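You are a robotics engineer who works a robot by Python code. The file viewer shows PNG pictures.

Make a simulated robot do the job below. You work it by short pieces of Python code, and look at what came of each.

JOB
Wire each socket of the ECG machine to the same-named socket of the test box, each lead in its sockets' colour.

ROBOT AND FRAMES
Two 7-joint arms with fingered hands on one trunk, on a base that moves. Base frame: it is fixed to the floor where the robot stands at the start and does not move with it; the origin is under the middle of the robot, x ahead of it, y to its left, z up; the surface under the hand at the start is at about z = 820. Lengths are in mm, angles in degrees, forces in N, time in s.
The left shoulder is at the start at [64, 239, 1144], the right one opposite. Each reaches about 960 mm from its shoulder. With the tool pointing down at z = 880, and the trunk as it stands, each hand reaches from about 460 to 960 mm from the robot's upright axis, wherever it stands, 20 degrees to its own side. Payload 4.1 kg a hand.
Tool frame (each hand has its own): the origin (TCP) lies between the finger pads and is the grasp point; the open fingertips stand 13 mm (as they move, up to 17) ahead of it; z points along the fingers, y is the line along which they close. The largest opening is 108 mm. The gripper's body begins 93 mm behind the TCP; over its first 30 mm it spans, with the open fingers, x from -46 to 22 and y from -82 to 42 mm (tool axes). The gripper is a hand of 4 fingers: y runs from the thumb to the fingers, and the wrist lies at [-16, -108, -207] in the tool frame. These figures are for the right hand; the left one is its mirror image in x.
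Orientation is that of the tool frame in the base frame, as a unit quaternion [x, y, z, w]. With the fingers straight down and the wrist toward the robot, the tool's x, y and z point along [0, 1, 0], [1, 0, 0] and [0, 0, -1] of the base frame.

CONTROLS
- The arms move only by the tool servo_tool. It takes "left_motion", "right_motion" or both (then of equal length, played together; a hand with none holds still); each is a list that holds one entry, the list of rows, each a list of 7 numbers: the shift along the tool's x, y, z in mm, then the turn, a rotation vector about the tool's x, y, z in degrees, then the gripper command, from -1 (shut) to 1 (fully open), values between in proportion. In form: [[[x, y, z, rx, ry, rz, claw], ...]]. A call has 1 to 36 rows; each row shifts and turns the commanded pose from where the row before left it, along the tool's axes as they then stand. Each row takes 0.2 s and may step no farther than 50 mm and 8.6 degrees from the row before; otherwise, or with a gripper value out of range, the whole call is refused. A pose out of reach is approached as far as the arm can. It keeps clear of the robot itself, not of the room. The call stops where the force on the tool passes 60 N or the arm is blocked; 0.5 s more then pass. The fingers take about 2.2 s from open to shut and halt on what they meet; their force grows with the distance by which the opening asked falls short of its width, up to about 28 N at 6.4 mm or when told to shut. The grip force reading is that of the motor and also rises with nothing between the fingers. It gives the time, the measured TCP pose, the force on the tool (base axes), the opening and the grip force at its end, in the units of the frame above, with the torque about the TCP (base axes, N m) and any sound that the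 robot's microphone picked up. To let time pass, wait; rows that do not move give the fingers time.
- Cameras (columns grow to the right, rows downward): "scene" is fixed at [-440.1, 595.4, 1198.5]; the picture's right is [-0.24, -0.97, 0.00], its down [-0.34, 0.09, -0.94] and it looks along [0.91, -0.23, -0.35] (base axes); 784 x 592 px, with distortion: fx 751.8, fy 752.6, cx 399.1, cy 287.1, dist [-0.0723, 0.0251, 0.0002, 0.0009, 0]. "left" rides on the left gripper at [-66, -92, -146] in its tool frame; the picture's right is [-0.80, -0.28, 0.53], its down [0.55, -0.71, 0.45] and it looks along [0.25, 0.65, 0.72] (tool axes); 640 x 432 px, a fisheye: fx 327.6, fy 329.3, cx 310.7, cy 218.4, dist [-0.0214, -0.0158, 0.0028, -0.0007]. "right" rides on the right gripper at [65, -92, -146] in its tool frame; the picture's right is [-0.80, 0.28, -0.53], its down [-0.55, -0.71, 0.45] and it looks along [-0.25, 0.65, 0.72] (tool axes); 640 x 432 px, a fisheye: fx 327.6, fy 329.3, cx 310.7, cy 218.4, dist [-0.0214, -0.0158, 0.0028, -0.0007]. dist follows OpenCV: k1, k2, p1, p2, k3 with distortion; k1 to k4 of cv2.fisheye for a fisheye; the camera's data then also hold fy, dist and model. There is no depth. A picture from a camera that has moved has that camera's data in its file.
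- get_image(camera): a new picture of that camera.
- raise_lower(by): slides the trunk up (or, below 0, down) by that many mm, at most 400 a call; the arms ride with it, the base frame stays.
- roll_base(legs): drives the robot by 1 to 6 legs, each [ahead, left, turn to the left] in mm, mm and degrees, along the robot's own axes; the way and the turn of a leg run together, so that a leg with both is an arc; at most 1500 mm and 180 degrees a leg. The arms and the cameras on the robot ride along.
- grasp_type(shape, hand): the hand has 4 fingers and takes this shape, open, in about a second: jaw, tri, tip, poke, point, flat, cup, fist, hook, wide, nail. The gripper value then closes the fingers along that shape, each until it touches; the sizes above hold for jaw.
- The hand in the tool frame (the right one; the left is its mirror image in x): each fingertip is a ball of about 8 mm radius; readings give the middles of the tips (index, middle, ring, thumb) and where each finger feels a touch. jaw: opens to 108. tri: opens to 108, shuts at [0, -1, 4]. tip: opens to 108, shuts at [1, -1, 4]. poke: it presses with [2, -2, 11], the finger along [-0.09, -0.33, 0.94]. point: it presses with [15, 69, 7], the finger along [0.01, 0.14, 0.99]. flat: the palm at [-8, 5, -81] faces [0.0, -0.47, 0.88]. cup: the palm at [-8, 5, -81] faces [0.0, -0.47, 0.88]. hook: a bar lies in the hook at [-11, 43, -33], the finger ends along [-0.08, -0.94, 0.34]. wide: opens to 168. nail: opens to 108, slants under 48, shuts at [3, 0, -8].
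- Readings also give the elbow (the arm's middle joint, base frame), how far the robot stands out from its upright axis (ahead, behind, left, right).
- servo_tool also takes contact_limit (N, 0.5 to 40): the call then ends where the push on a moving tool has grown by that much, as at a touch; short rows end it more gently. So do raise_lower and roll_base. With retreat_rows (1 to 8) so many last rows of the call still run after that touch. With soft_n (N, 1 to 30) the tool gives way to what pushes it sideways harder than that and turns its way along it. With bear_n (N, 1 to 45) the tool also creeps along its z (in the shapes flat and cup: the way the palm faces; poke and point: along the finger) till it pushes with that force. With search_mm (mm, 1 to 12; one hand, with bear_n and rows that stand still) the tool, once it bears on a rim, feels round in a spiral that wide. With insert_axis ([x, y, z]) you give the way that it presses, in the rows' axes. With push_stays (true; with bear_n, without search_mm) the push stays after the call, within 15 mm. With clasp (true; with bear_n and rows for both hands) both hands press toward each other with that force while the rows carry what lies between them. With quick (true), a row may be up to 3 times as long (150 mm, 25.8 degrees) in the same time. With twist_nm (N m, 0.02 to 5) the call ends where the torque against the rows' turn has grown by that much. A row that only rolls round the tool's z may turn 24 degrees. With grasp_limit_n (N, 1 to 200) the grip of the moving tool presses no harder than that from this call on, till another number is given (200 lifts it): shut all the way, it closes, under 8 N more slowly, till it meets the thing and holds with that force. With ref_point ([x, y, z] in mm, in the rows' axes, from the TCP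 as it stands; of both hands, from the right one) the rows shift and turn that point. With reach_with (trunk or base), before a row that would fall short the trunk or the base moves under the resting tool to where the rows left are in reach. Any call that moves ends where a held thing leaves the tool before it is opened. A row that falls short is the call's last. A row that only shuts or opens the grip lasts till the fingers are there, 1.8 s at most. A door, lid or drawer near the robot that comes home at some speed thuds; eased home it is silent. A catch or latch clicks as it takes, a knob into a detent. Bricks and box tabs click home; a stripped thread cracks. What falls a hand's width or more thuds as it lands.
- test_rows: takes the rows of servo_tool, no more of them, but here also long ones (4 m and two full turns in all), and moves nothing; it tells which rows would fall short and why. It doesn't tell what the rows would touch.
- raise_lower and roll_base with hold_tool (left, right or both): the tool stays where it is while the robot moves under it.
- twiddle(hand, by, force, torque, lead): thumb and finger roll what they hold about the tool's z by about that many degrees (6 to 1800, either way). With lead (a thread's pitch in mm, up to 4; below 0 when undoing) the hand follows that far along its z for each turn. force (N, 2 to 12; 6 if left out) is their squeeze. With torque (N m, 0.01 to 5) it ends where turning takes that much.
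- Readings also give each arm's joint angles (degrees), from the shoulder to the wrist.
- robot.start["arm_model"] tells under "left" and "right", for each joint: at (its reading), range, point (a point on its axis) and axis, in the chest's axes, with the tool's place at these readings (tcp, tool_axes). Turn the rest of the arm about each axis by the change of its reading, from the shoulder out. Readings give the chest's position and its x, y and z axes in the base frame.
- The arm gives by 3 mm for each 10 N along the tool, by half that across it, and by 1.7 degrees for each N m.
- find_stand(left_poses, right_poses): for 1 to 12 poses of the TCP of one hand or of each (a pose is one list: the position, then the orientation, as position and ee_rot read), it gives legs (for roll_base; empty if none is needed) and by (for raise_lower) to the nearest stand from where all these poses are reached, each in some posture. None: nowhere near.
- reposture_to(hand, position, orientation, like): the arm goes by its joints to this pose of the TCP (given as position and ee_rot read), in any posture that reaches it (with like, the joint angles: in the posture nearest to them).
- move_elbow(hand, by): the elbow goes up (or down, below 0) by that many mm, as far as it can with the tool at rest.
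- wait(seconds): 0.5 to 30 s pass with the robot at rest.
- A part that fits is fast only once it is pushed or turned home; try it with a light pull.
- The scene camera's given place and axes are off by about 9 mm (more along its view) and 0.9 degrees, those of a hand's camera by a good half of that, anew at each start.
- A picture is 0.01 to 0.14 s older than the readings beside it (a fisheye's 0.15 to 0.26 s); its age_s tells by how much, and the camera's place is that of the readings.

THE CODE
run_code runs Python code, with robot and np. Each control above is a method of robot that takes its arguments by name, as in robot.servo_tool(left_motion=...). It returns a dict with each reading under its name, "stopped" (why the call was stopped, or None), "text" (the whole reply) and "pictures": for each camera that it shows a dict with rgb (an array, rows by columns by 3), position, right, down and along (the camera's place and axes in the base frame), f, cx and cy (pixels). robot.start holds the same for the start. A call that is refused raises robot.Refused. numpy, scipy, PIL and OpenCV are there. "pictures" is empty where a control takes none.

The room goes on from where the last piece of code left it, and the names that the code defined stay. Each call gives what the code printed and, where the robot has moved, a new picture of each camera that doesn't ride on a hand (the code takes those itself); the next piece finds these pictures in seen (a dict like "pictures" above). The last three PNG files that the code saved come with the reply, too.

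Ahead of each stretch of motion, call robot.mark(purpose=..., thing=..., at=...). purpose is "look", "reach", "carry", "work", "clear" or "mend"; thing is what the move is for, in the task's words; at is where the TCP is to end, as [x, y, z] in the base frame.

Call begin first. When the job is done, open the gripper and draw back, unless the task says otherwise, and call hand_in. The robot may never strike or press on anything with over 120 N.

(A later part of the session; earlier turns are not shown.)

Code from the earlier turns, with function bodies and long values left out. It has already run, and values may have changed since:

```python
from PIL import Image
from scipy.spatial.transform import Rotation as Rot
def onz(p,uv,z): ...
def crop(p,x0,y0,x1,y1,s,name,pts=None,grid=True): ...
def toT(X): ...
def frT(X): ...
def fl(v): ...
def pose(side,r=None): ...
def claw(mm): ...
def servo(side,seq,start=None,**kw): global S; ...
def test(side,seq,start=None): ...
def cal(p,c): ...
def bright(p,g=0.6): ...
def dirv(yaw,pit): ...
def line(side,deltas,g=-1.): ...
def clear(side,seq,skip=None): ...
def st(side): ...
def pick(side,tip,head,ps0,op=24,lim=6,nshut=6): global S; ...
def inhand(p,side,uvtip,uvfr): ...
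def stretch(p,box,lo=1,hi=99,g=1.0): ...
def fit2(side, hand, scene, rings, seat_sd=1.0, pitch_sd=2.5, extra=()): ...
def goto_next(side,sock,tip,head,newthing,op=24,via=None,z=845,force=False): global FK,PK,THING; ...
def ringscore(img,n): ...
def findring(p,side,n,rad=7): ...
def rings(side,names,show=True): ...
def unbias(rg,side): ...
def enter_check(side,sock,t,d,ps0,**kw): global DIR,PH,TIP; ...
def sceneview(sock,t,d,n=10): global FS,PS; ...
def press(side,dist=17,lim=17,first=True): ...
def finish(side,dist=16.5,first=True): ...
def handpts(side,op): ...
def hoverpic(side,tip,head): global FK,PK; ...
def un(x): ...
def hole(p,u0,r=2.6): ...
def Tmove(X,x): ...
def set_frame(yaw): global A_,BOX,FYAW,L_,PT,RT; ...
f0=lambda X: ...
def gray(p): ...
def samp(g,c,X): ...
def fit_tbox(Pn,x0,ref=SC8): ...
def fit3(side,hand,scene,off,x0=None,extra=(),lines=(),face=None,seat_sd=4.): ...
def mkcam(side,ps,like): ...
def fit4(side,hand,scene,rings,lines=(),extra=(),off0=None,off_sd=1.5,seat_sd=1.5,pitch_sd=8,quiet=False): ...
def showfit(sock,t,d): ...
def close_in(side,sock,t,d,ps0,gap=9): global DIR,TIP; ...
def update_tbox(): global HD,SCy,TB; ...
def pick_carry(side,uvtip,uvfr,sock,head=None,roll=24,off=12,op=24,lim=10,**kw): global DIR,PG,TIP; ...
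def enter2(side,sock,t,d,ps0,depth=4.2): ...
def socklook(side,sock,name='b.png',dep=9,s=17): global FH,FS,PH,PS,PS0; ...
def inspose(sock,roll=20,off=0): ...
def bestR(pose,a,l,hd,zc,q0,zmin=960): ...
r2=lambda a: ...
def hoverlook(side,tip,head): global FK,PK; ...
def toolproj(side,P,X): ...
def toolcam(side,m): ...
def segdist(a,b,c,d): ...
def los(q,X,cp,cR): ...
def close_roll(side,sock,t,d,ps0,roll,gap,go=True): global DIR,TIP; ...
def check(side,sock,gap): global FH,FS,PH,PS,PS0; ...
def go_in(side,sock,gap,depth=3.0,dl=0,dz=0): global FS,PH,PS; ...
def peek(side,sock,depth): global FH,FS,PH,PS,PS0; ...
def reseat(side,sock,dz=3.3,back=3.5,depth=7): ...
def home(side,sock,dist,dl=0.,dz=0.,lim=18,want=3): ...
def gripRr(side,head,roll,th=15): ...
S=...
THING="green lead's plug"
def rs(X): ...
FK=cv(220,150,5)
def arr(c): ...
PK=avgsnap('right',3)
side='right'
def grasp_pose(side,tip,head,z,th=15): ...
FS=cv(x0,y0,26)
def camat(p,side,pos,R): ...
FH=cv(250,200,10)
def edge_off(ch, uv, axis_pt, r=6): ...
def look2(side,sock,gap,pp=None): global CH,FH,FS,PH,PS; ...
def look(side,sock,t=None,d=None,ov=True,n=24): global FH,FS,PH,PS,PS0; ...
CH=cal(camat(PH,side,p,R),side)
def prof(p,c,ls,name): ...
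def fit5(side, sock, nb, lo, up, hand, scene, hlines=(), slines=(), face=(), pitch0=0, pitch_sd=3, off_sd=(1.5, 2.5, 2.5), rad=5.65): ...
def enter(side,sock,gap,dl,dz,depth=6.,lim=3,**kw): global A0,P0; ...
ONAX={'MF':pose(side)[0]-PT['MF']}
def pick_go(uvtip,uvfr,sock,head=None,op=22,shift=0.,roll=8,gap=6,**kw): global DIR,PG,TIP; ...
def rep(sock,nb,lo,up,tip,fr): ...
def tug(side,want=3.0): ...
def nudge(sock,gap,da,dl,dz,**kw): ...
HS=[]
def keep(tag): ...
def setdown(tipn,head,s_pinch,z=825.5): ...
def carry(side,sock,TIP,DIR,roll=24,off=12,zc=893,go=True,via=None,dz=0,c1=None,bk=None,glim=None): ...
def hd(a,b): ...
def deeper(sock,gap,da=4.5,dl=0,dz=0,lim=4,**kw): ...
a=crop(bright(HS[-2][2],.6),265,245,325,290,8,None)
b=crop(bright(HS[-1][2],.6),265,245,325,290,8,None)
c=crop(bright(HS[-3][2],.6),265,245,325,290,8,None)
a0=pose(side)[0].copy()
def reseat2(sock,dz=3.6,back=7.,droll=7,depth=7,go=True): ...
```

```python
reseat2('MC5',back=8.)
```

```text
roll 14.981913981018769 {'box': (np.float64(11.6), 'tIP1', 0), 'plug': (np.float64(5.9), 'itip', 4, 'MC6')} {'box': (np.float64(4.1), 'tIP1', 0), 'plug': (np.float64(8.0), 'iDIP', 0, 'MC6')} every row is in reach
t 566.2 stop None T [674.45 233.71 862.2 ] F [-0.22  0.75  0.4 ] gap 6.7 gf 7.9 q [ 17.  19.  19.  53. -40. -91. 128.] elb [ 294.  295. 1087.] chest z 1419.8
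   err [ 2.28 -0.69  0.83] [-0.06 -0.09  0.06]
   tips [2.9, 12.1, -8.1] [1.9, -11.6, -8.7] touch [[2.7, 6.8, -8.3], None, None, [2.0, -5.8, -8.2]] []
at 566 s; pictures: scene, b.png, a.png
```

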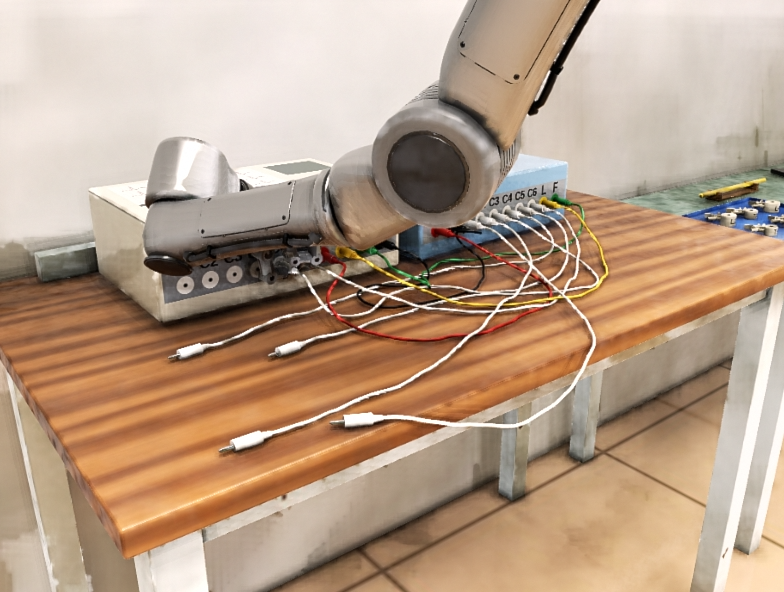

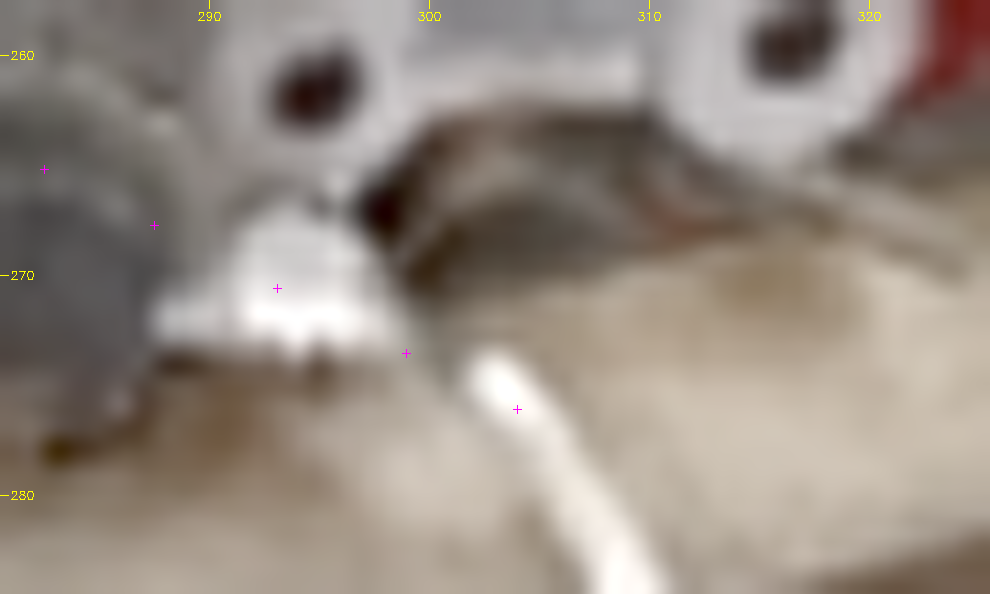

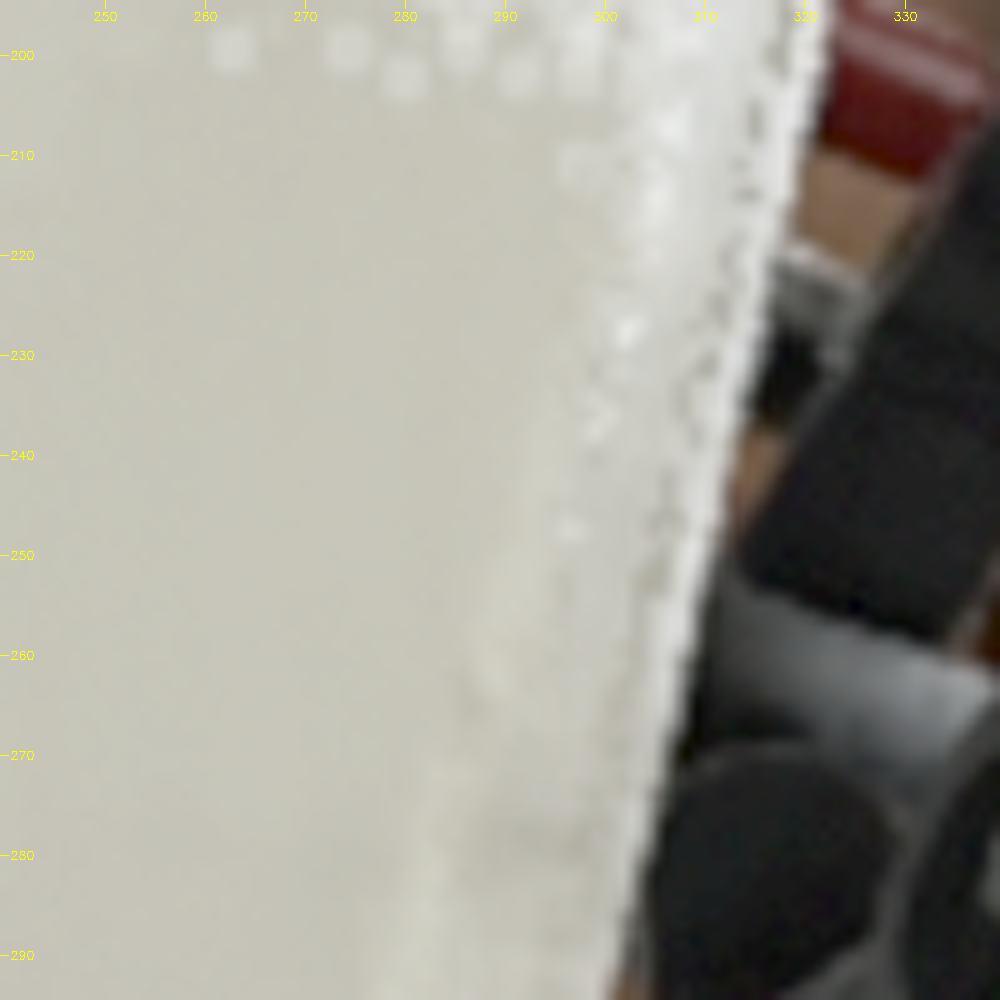

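```python
ok=home(side,'MC5',16.5,dl=0.6,dz=-0.3);print(ok)
```

```text
t 568.8 stop stopped in row 10 (right hand): the force on the tool changed by as much as was asked; the commanded pose now lies on the row's line, as far along as the tool got T [682.84 233.42 861.2 ] F [-6.19  1.07  1.9 ] gap 8.0 gf 20.6 q [ 19.  20.  19.  50. -39. -90. 129.] elb [ 305.  298. 1093.] chest z 1420.1
   err [-8.11 -0.89 -0.7 ] [-0.02 -0.11  0.01]
   tips [3.4, 11.3, -8.2] [2.0, -10.1, -10.1] touch [[2.7, 6.5, -7.9], None, None, [1.5, -5.4, -9.1]] ['heard: snap']
t 570.0 stop None T [682.36 233.31 860.5 ] F [5.67 0.24 1.2 ] gap 7.6 gf 20.0 q [ 18.  19.  19.  50. -39. -90. 129.] elb [ 302.  297. 1090.] chest z 1421.3
   err [ 5.08 -0.11 -0.7 ] [ 0.02  0.11 -0.01]
   tips [3.4, 11.3, -8.2] [2.0, -10.1, -10.1] touch [[2.7, 6.7, -7.6], None, None, [1.8, -4.7, -9.0]] []
   mean [4.96 0.46 1.74]
moved 0.4867630732571797
True
at 570 s; pictures: scene, a.png, b.png
```

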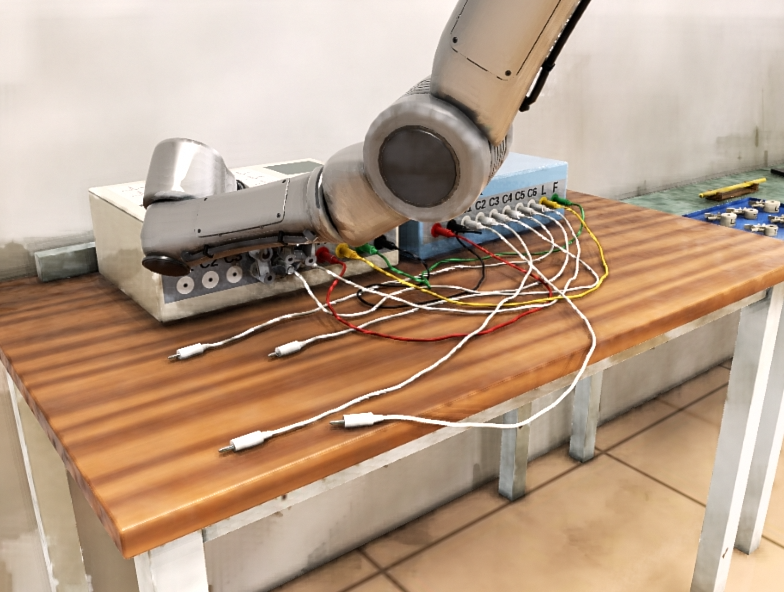

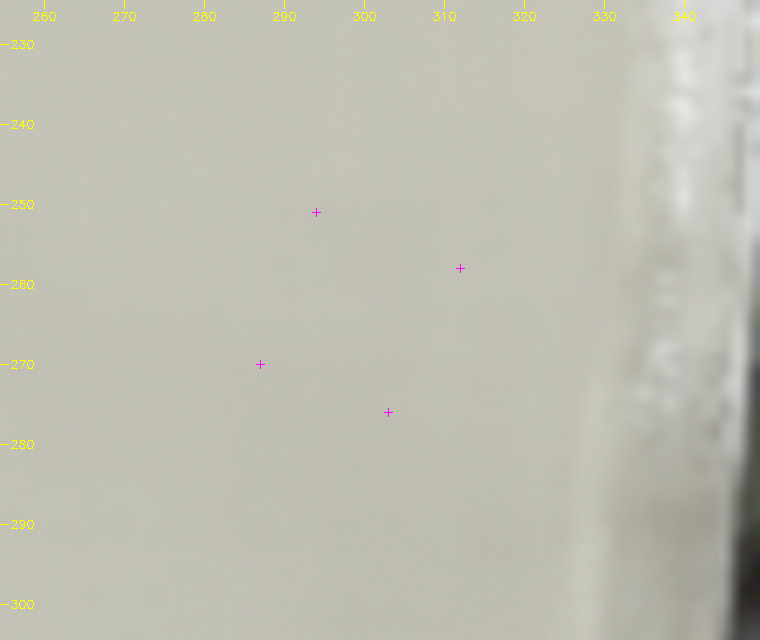

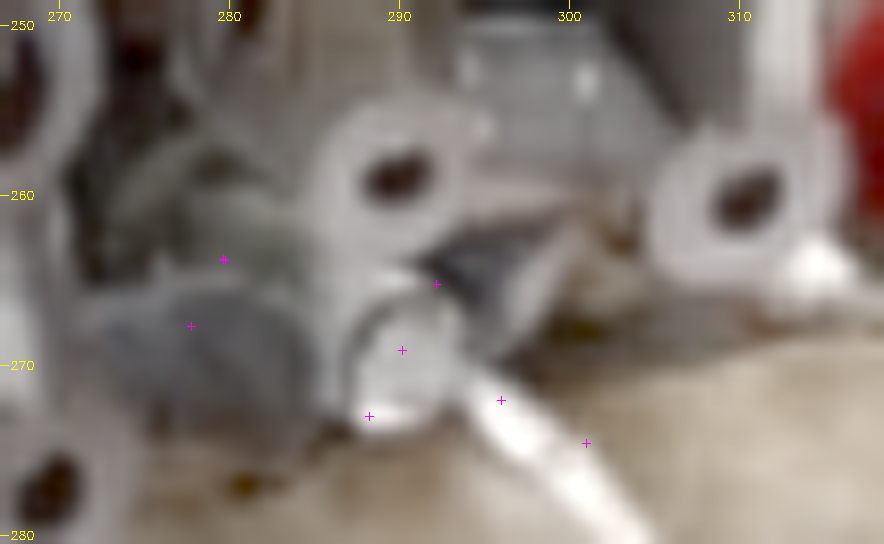

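```python
ok=goto_next(side,'MC5',[606,436,825.6],92,"white C4 lead's plug",via=[580,385,915],op=22)
crop(bright(PK,.7),150,150,450,400,3.5,'b.png');
```

```text
23 {'box': (np.float64(5.4), 'tIP1', 2), 'plug': (np.float64(2.9), 'itip', 0, 'MC6')} every row is in reach
t 571.5 stop None T [677.06 235.41 872.1 ] F [ 0.22  0.01 -0.3 ] gap 23.5 gf 0.0 q [ 18.  19.  19.  54. -40. -92. 127.] elb [ 296.  295. 1088.] chest z 1420.5
   err [-2.89 -1.59 -1.41] [ 0.04  0.09 -0.12]
t 575.6 stop None T [603.94 401.72 841.5 ] F [-0.71 -0.13 -0.6 ] gap 22.8 gf 0.0 q [ -7.  28.  -2.  92.   6. -50.  60.] elb [ 225.  137. 1083.] chest z 1419.9
   err [-3.2  -1.56 -3.5 ] [-0.21  0.22 -0.09]
at 576 s; pictures: scene, a.png, b.png
```

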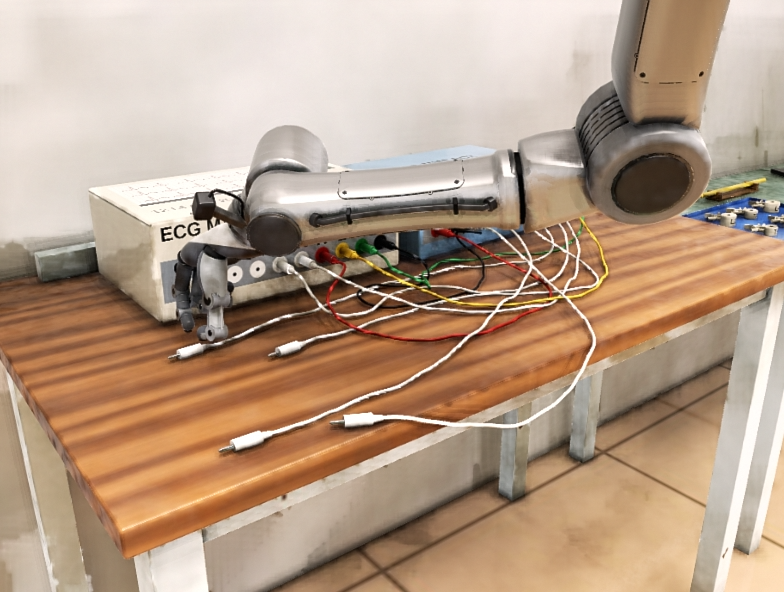

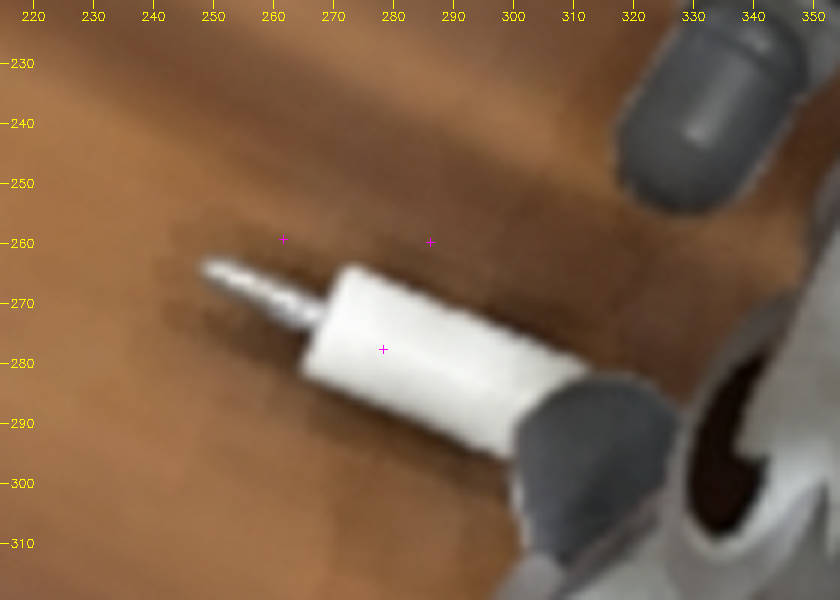

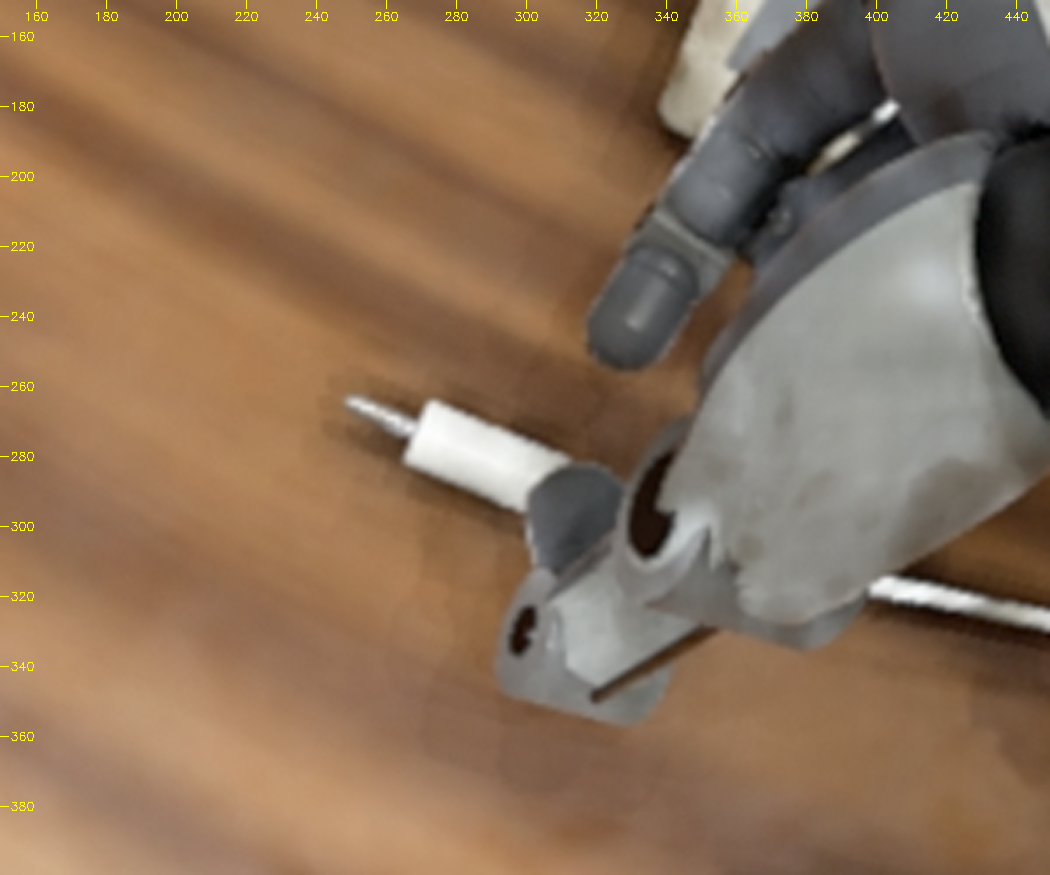

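```python
hs=[hd((350,264),(585,365)),hd((303,373),(505,457)),hd((200,264),(326,319))];print(hs)
pick_go(FK(200,264),FK(326,319),'MC4',head=np.average(hs,weights=[2,2,1]),op=22,shift=-0.8,via=[525,280,885],c1=[520,395,890],glim=9);keep('C4 check')
```

```text
[np.float64(93.04345651619673), np.float64(93.5766640935866), np.float64(93.44282321332128)]
[598.99 442.26 825.6 ] [599.83 428.41 825.6 ] 93.44282321332128
t 577.0 stop None T [602.4  410.91 822.3 ] F [ 0.29 -0.34  0.1 ] gap 22.8 gf 0.0 q [ -6.  27.  -4.  88.   5. -46.  61.] elb [ 222.  145. 1078.] chest z 1419.8
   err [2.33 0.56 0.8 ] [ 0.17 -0.07 -0.38]
t 579.7 stop None T [601.28 411.08 821.  ] F [-0.66 -1.02  4.6 ] gap 9.1 gf 6.3 q [ -6.  27.  -4.  87.   4. -45.  61.] elb [ 225.  145. 1075.] chest z 1420.6
   tips [3.1, 10.7, -8.1] [1.6, -11.7, -8.2] touch [[-0.2, 5.3, -5.0], None, None, [0.4, -6.0, -6.1]] []
26 {'box': (np.float64(27.6), 'tIP1', 25), 'plug': (np.float64(8.3), 'iDIP', 25, 'MC5')} every row is in reach
t 585.4 stop None T [663.79 269.17 862.9 ] F [-0.52  0.56 -0.4 ] gap 6.6 gf 4.1 q [ 16.  17.  18.  60. -34. -94. 128.] elb [ 284.  296. 1081.] chest z 1420.1
   err [ 2.13  0.66 -2.04] [-0.17 -0.29  0.48]
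   tips [3.3, 11.3, -7.5] [2.1, -11.0, -10.0] touch [[2.2, 6.7, -6.8], None, None, [0.5, -5.5, -6.6]] []
at 585 s; pictures: scene, c.png, b.png, a.png
```

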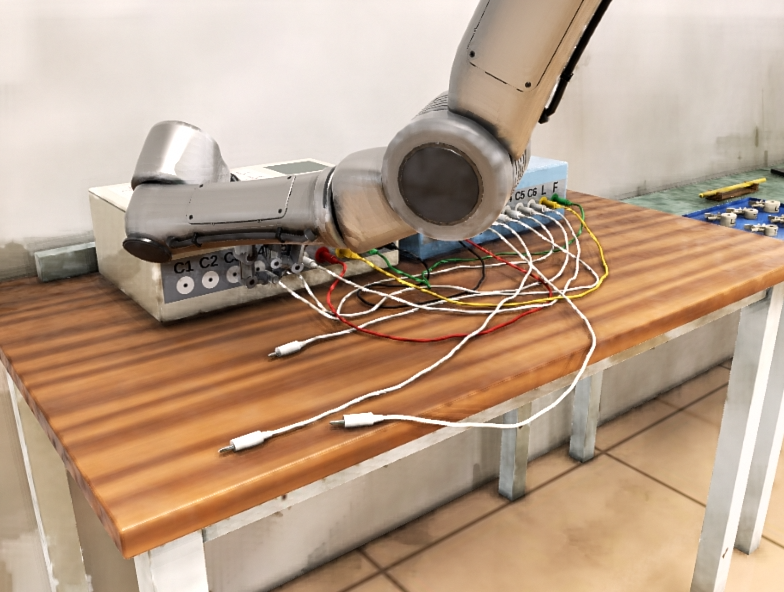

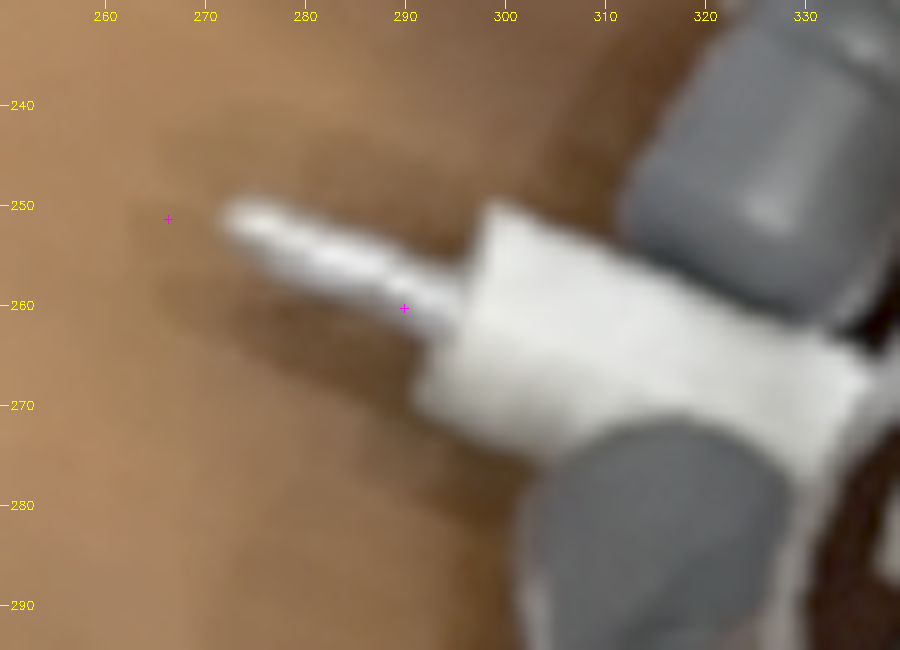

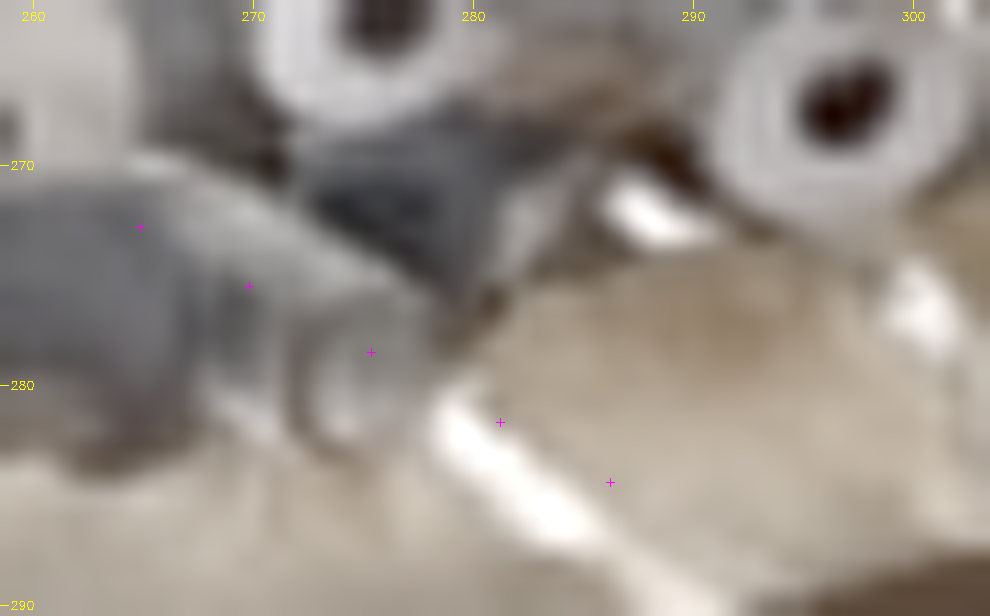

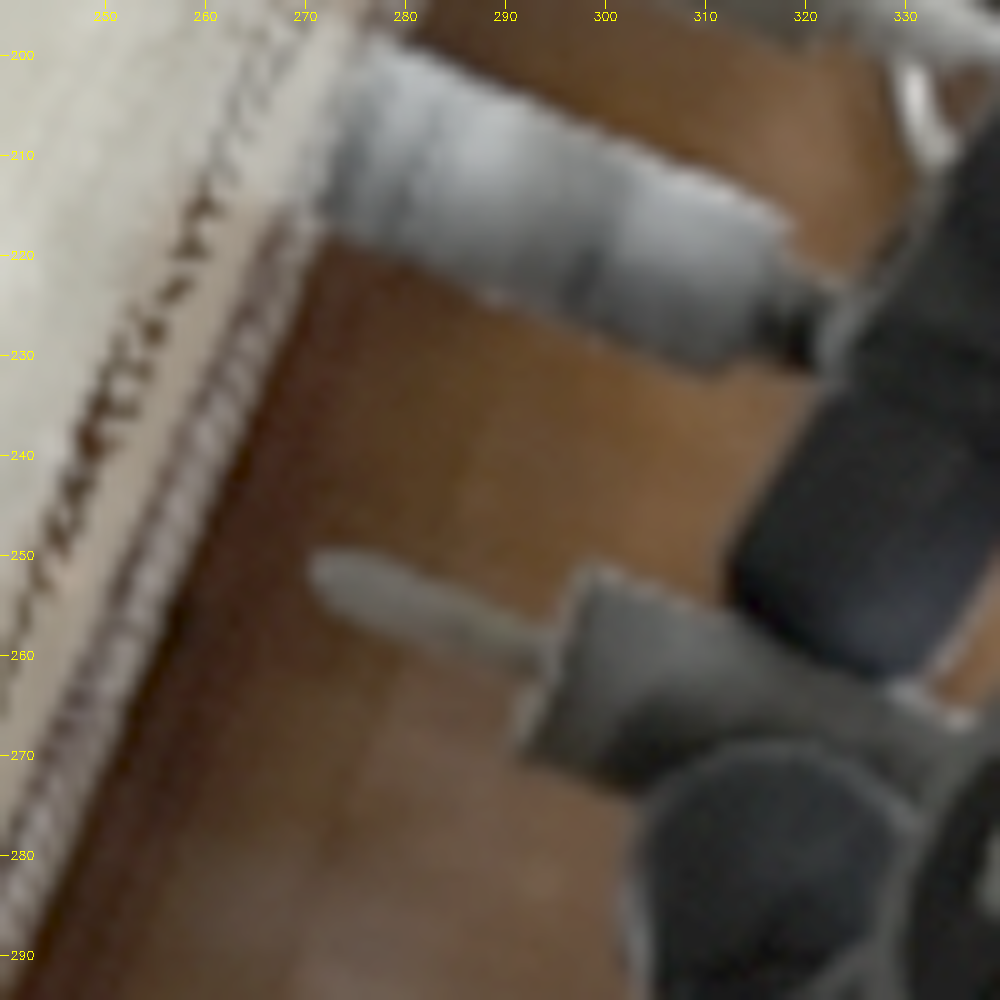

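```python
lo=[FH(350,248),FH(500,305),FH(660,365)];up=[FH(420,52),FH(570,120),FH(730,188)]
rep('MC4','MC5',lo,up,FH(308,572),FH(548,664))
t,d=fit5(side,'MC4','MC5',lo,up,[(0,FH(308,572),.6),(14.7,FH(548,664),.5)],[(42.5,FS(361,370),.8)],face=[FH(335,130)],pitch0=0,pitch_sd=2)
```

```text
nb [ 7.42  7.16  6.85 -5.59 -5.23 -5.12] centre 0.92 pin tip 0.43 front 0.19 dir [ 0.    0.76 -0.65] A 694.0 679.8 px [270.35 251.75] [294.35 260.95] TCP-socket [-35.75   0.15  -5.37]
socket - tip [ 8.2  -0.27  0.57] yaw,pitch [-1.17 -0.55] cam off [-2.78  1.12  2.19] sd [0.54 1.66 1.63 2.32 1.94] 
res [-0.2 -0.7  0.   0.7  0.7 -0.1  0.2  0.8 -1.9  0.4  0.9  0.2 -0.6 -0.3] 
in tool (reading) [27.82 -0.75  2.8 ] [ 0.96 -0.03  0.28]
at 585 s; pictures: none, as the robot has not moved
```

```python
robot.mark(purpose="work",thing=THING+" into socket C4 of the ECG machine",at=fl(frT(PT['MC4']+ONAX['MF']+[3,0,0])))
enter(side,'MC4',8.0,0,0,depth=6,lim=2.2,grasp_limit_n=12);keep('C4 enter')
```

```text
t 587.2 stop stopped in row 7 (right hand): the force on the tool changed by as much as was asked; the commanded pose now lies on the row's line, as far along as the tool got T [671.32 268.93 861.7 ] F [-1.89  0.17 -0.8 ] gap 7.2 gf 6.3 q [ 17.  18.  18.  58. -34. -93. 128.] elb [ 289.  297. 1085.] chest z 1420.1
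   err [-6.46 -0.24 -1.2 ] [0. 0. 0.]
   tips [2.9, 11.2, -8.1] [2.1, -11.0, -10.0] touch [[2.2, 5.7, -6.2], None, None, [1.9, -4.5, -7.3]] []
depth -0.46472131815107787 moved [ 7.54 -0.24 -1.2 ]
at 587 s; pictures: scene, b.png, a.png
```

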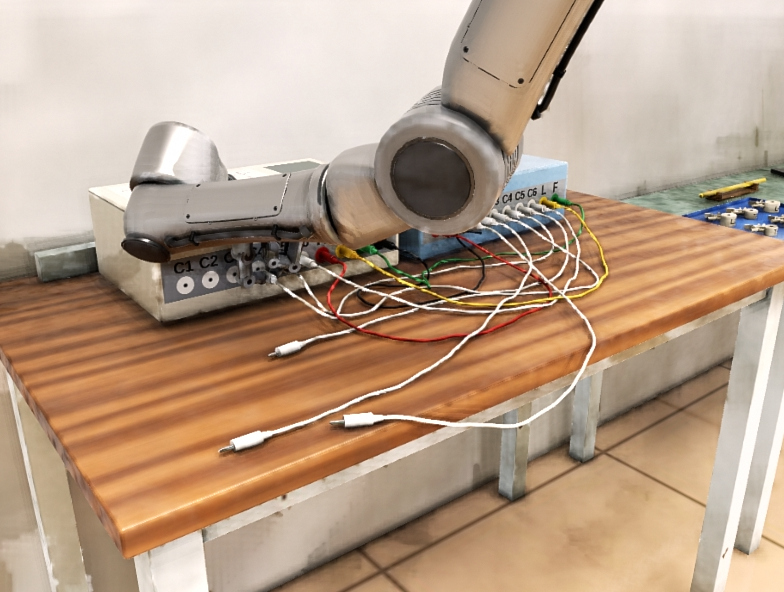

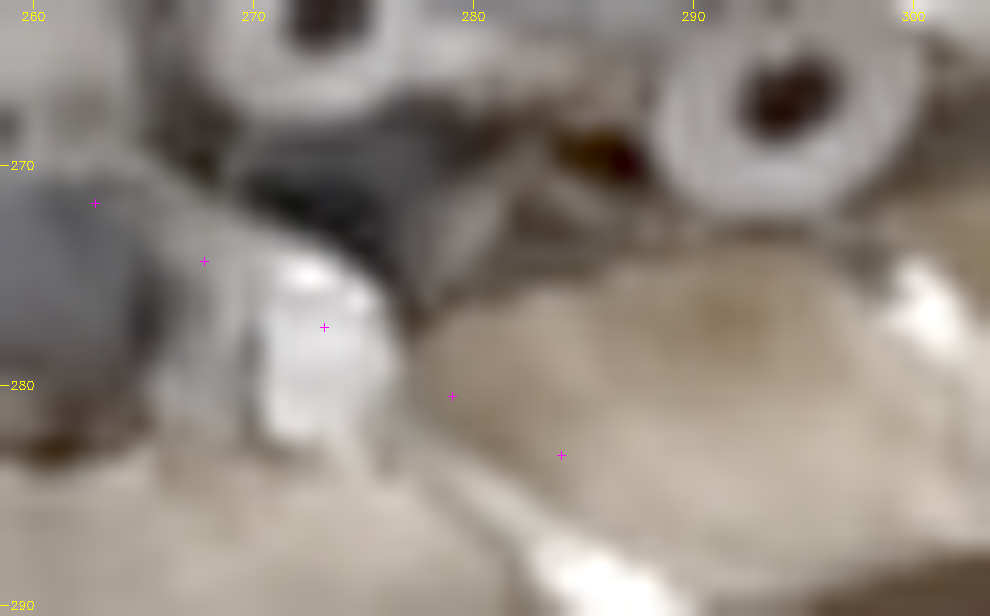

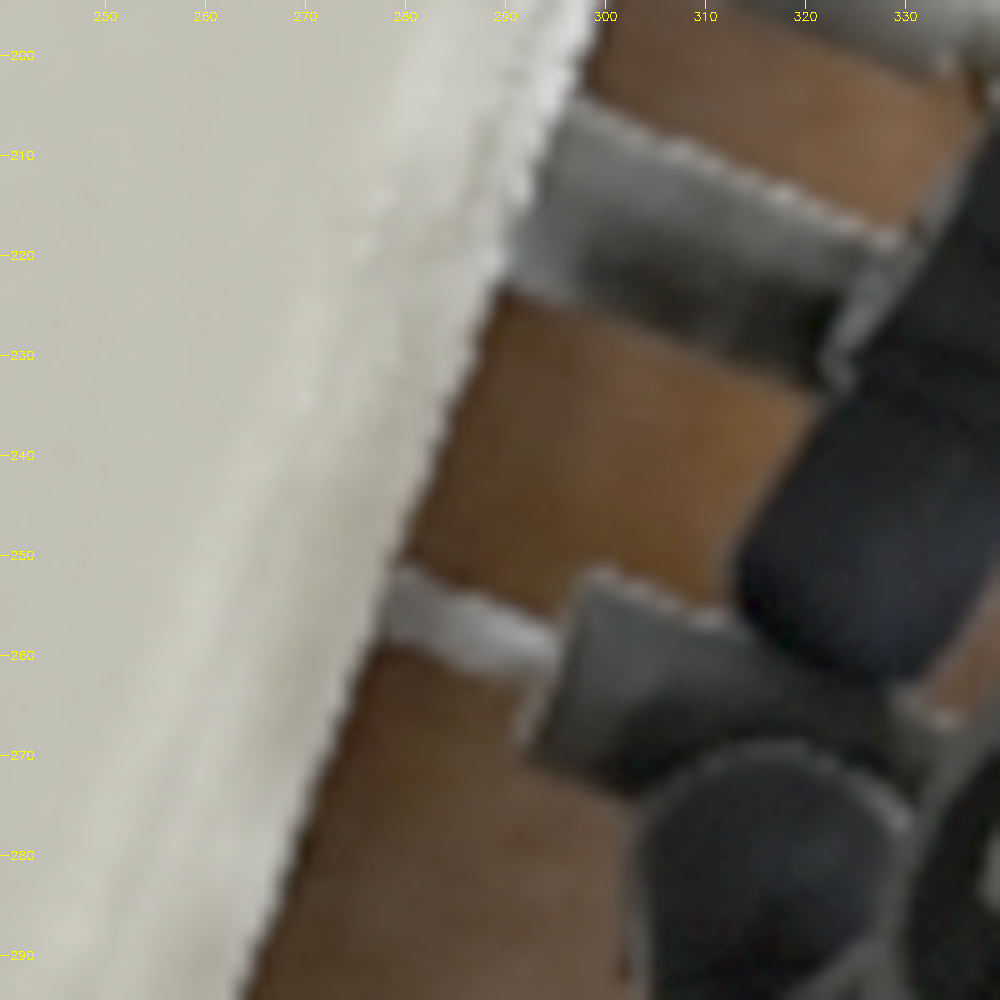

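```python
lo=[FH(520,295),FH(650,347),FH(790,398)];up=[FH(600,105),FH(720,155),FH(860,218)]
rep('MC4','MC5',lo,up,FH(400,606),FH(550,662))
print(toT(onz(CH,FH(560,160),952)[0]),toT(onz(CH,FH(380,620),952)[0]))
# top-edge readings of earlier steps, for comparing depth
for tag,(p,R),ps_,ph_,s_ in HS:
    c=cal(camat(ph_,side,p,R),side);g=ph_['rgb'].astype(float).mean(2);row=g[280,240:345];k=np.argmin(np.diff(row))+240.5
    print(tag,np.round(p-PT[{'R':'MR'}.get(tag.split()[0],tag.split()[0] if tag[0]=='M' else 'M'+tag.split()[0])],1),'edge px',k,'A',round(toT(onz(c,np.array([k,280.]),952)[0])[0],1))
```

```text
nb [ 6.81  6.74  6.39 -6.05 -6.03 -5.74] centre 0.35 pin tip 1.42 front 1.21 dir [ 0.    0.76 -0.65] A 696.2 687.4 px [279.55 255.15] [294.55 260.75] TCP-socket [-28.22  -0.1   -6.57]
[700.3  328.37 952.  ] [700.55 344.06 952.  ]
R blocked [-25.1   0.2  -4.3] edge px 289.5 A 701.3
R back [-32.7  -0.8   0.2] edge px 259.5 A 699.5
R check 2 [-36.6   1.7  -3.7] edge px 242.5 A 697.5
R check 3 [-36.8   1.6  -3.7] edge px 241.5 A 697.6
R enter 2 [-30.2   0.4  -2. ] edge px 263.5 A 699.9
R in [-26.3   0.8  -4.1] edge px 279.5 A 700.7
R home [-18.    1.2  -5. ] edge px 313.5 A 702.3
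C6 check [-38.4  -2.9  -2.1] edge px 243.5 A 696.3
C6 enter [-30.    0.3  -4.1] edge px 265.5 A 700.4
MC6 in [-26.7  -1.3  -4.2] edge px 278.5 A 701.3
C6 home [-18.1  -0.3  -3.3] edge px 318.5 A 700.7
C5 check [-40.2   0.6  -2.6] edge px 242.5 A 695.3
C5 check 2 [-33.    1.4  -3.8] edge px 249.5 A 701.0
C5 enter [-24.3   0.9  -3.2] edge px 295.5 A 700.4
MC5 in [-22.2   0.   -3.1] edge px 305.5 A 700.6
C5 test [-19.4   0.8  -3.4] edge px 315.5 A 701.1
C4 check [-35.8   0.1  -5.4] edge px 246.5 A 697.1
C4 enter [-28.2  -0.1  -6.6] edge px 268.5 A 700.7
at 587 s; pictures: none, as the robot has not moved
```

```python
A0=pose(side)[0].copy()
seq=line(side,[[-1.5,0,0.5],[-1.8,-0.2,2.0],[-0.8,-0.3,2.3],[0.8,-0.3,2.3],[2.2,-0.3,2.2],[3.6,-0.3,2.]])
servo(side,seq,contact_limit=3.5);st(side);m=pose(side)[0]-A0;print(m)
look2(side,'MC4',-2.4-m[0]);keep('C4 enter 2')
```

```text
t 588.9 stop None T [672.57 267.29 865.  ] F [-0.54  0.02 -0.4 ] gap 6.1 gf 5.9 q [ 17.  18.  18.  58. -34. -93. 128.] elb [ 290.  295. 1082.] chest z 1420.1
   err [-2.35 -1.34  1.3 ] [-0.1   0.01 -0.13]
   tips [2.9, 11.2, -8.1] [2.1, -11.0, -10.0] touch [[2.5, 6.2, -5.5], None, None, [2.2, -4.6, -7.1]] []
[ 1.25 -1.64  3.3 ]
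at 589 s; pictures: scene, b.png, a.png
```

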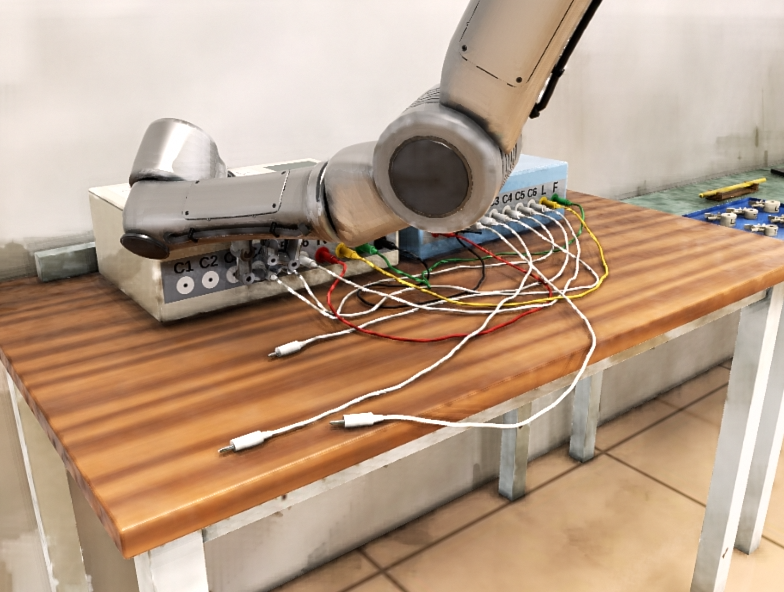

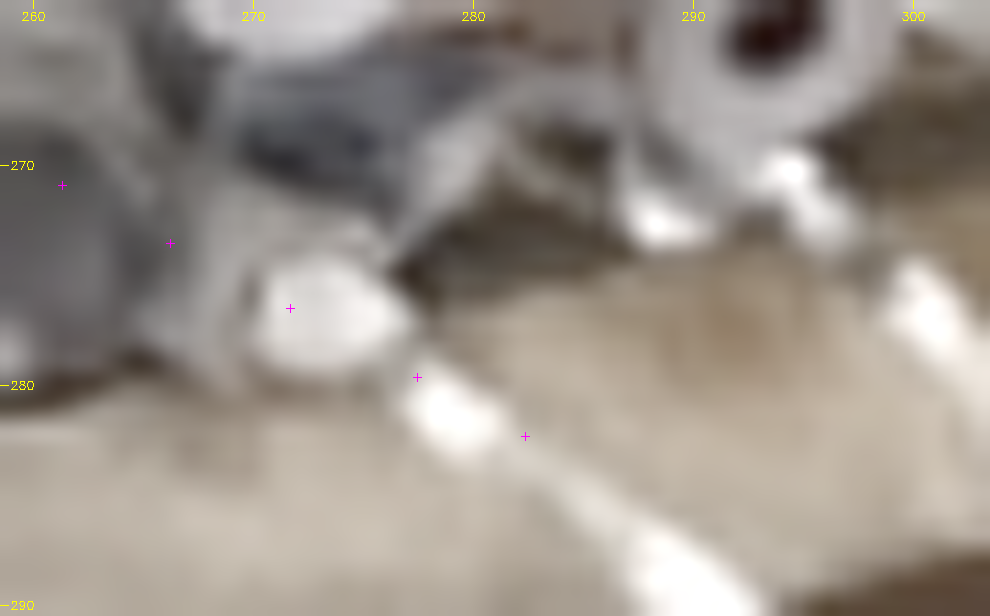

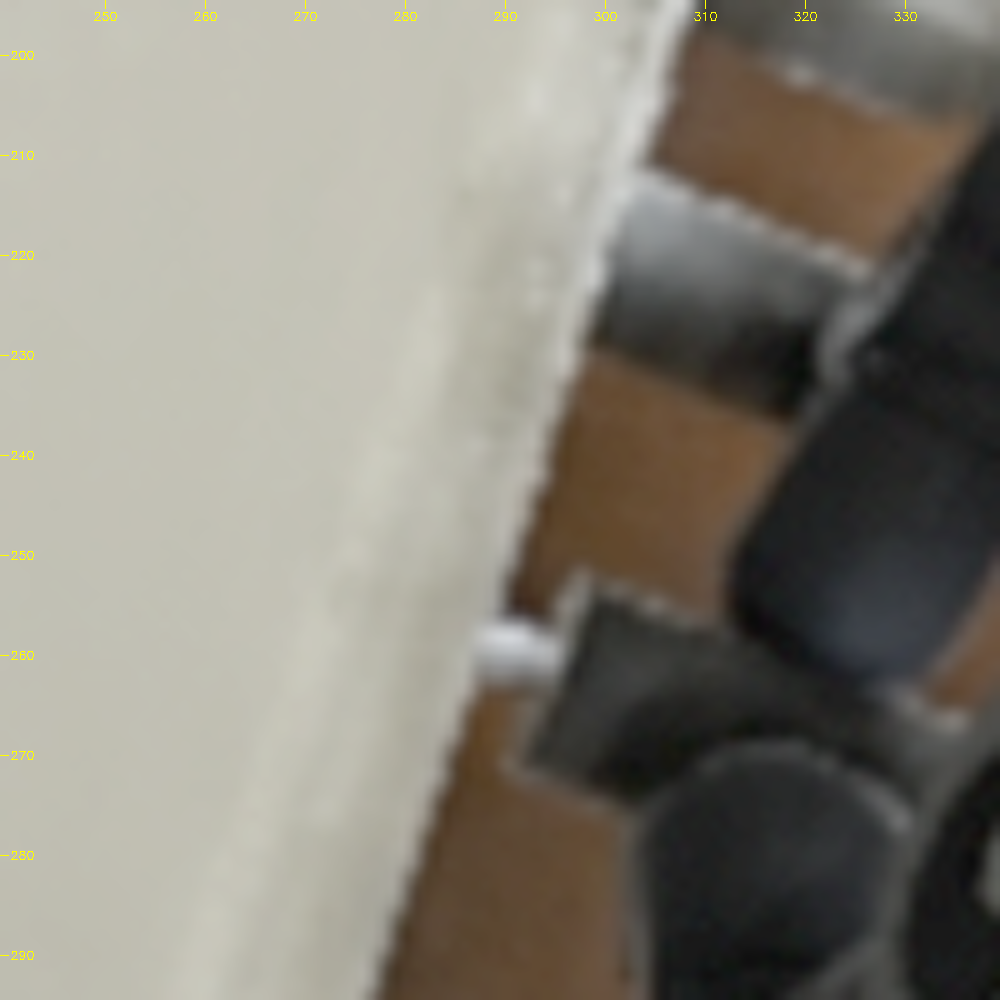

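```python
def home(side,sock,dist,dl=0.,dz=0.,lim=18,want=3,pre=3):
    robot.mark(purpose="work",thing=THING+" into socket "+sock[1:]+" of the ECG machine",at=fl(frT(pose(side)[0]+[dist-6,dl,dz])))
    n=max(3,int(dist/2.2))
    seq=line(side,[[0.15*i,0,0] for i in range(1,pre)]+[[0.5,dl/2,dz/2],[1,dl,dz]]+[[a,dl,dz] for a in np.linspace(1,dist,n+1)[1:]]+[[dist,dl,dz]])
    servo(side,seq,contact_limit=lim,grasp_limit_n=20);st(side)
    ok='snap' in S['text']
    if ok:
        a=pose(side)[0][0];tug(side,want=want);print('moved',a-pose(side)[0][0])
    peek(side,sock,14.5)
    return ok
ok=home(side,'MC4',18,dl=0.6,dz=-0.5);print(ok)
```

```text
t 592.0 stop None T [685.65 269.75 864.1 ] F [-13.02  -1.06   2.4 ] gap 5.5 gf 19.4 q [ 19.  19.  18.  54. -33. -91. 129.] elb [ 304.  307. 1092.] chest z 1419.4
   err [-4.91  1.86 -0.4 ] [0.25 0.06 0.03]
   tips [2.8, 10.1, -8.1] [2.8, -9.9, -8.8] touch [[2.1, 6.0, -7.4], None, None, [1.4, -4.5, -6.1]] ['heard: snap']
t 593.3 stop None T [684.63 269.65 864.1 ] F [ 6.37 -1.15  4.1 ] gap 5.0 gf 19.8 q [ 18.  19.  18.  56. -33. -92. 128.] elb [ 301.  304. 1088.] chest z 1419.6
   err [ 8.68 -0.1   0.  ] [-0.04 -0.1   0.12]
   tips [2.8, 10.1, -8.1] [2.8, -9.9, -8.8] touch [[1.9, 6.2, -6.5], None, None, [1.8, -5.5, -5.8]] []
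   mean [ 6.01 -1.68  3.11]
moved 1.0249972648177845
True
at 593 s; pictures: scene, a.png, b.png
```

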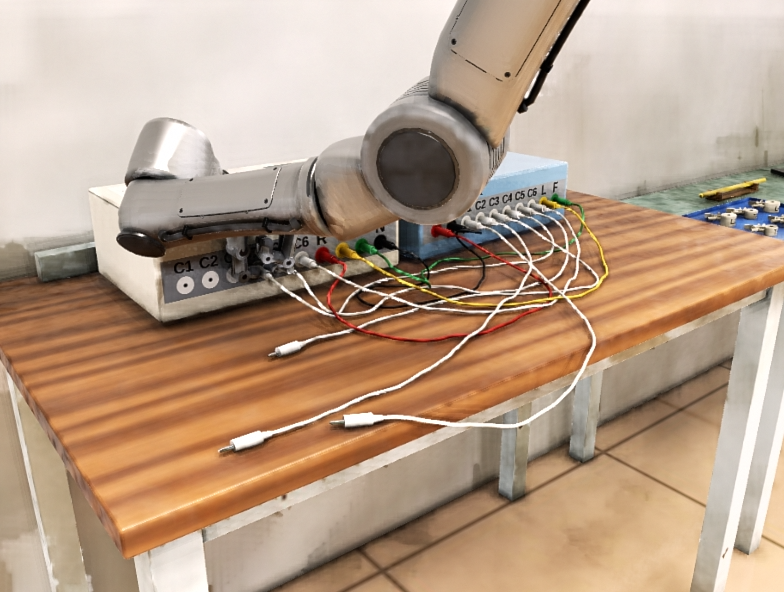

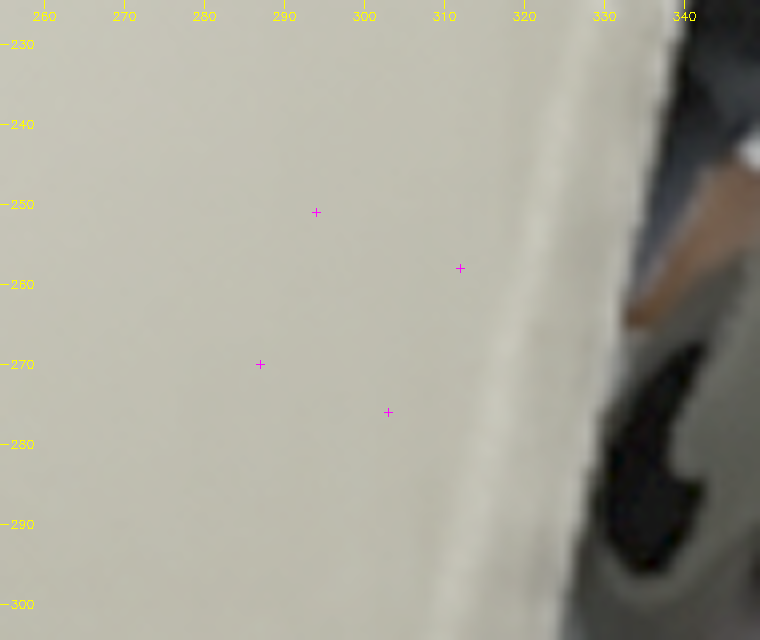

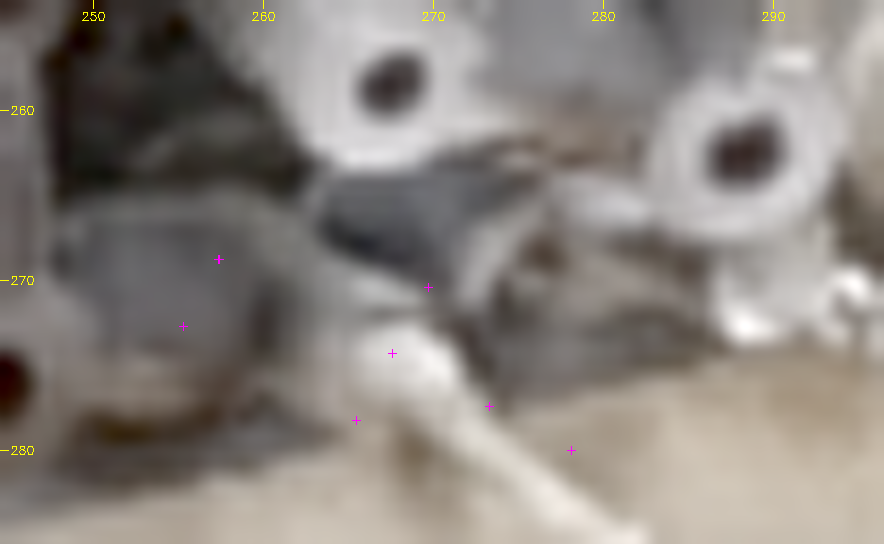

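```python
ok=goto_next(side,'MC4',[540,343,825.6],90,"white C3 lead's plug",via=[535,315,920],op=22)
crop(bright(PK,.7),150,150,450,400,3.5,'b.png');
```

```text
23 {'box': (np.float64(3.5), 'tIP1', 2), 'plug': (np.float64(4.3), 'itip', 2, 'MC5')} every row is in reach
t 594.8 stop None T [678.56 269.25 877.4 ] F [ 0.91  0.58 -0.2 ] gap 22.3 gf 0.2 q [ 18.  18.  18.  59. -34. -94. 127.] elb [ 296.  302. 1089.] chest z 1420.3
   err [-3.51 -2.46 -0.03] [ 0.01 -0.01 -0.11]
t 598.9 stop None T [536.21 309.66 845.5 ] F [ 0.02 -0.45  0.  ] gap 22.7 gf 0.1 q [-23.  30.  -1. 103.   4. -46.  66.] elb [ 154.   47. 1110.] chest z 1420.5
   err [-3.79 -0.6   0.5 ] [-0.08  0.34 -0.42]
at 599 s; pictures: scene, a.png, b.png
```

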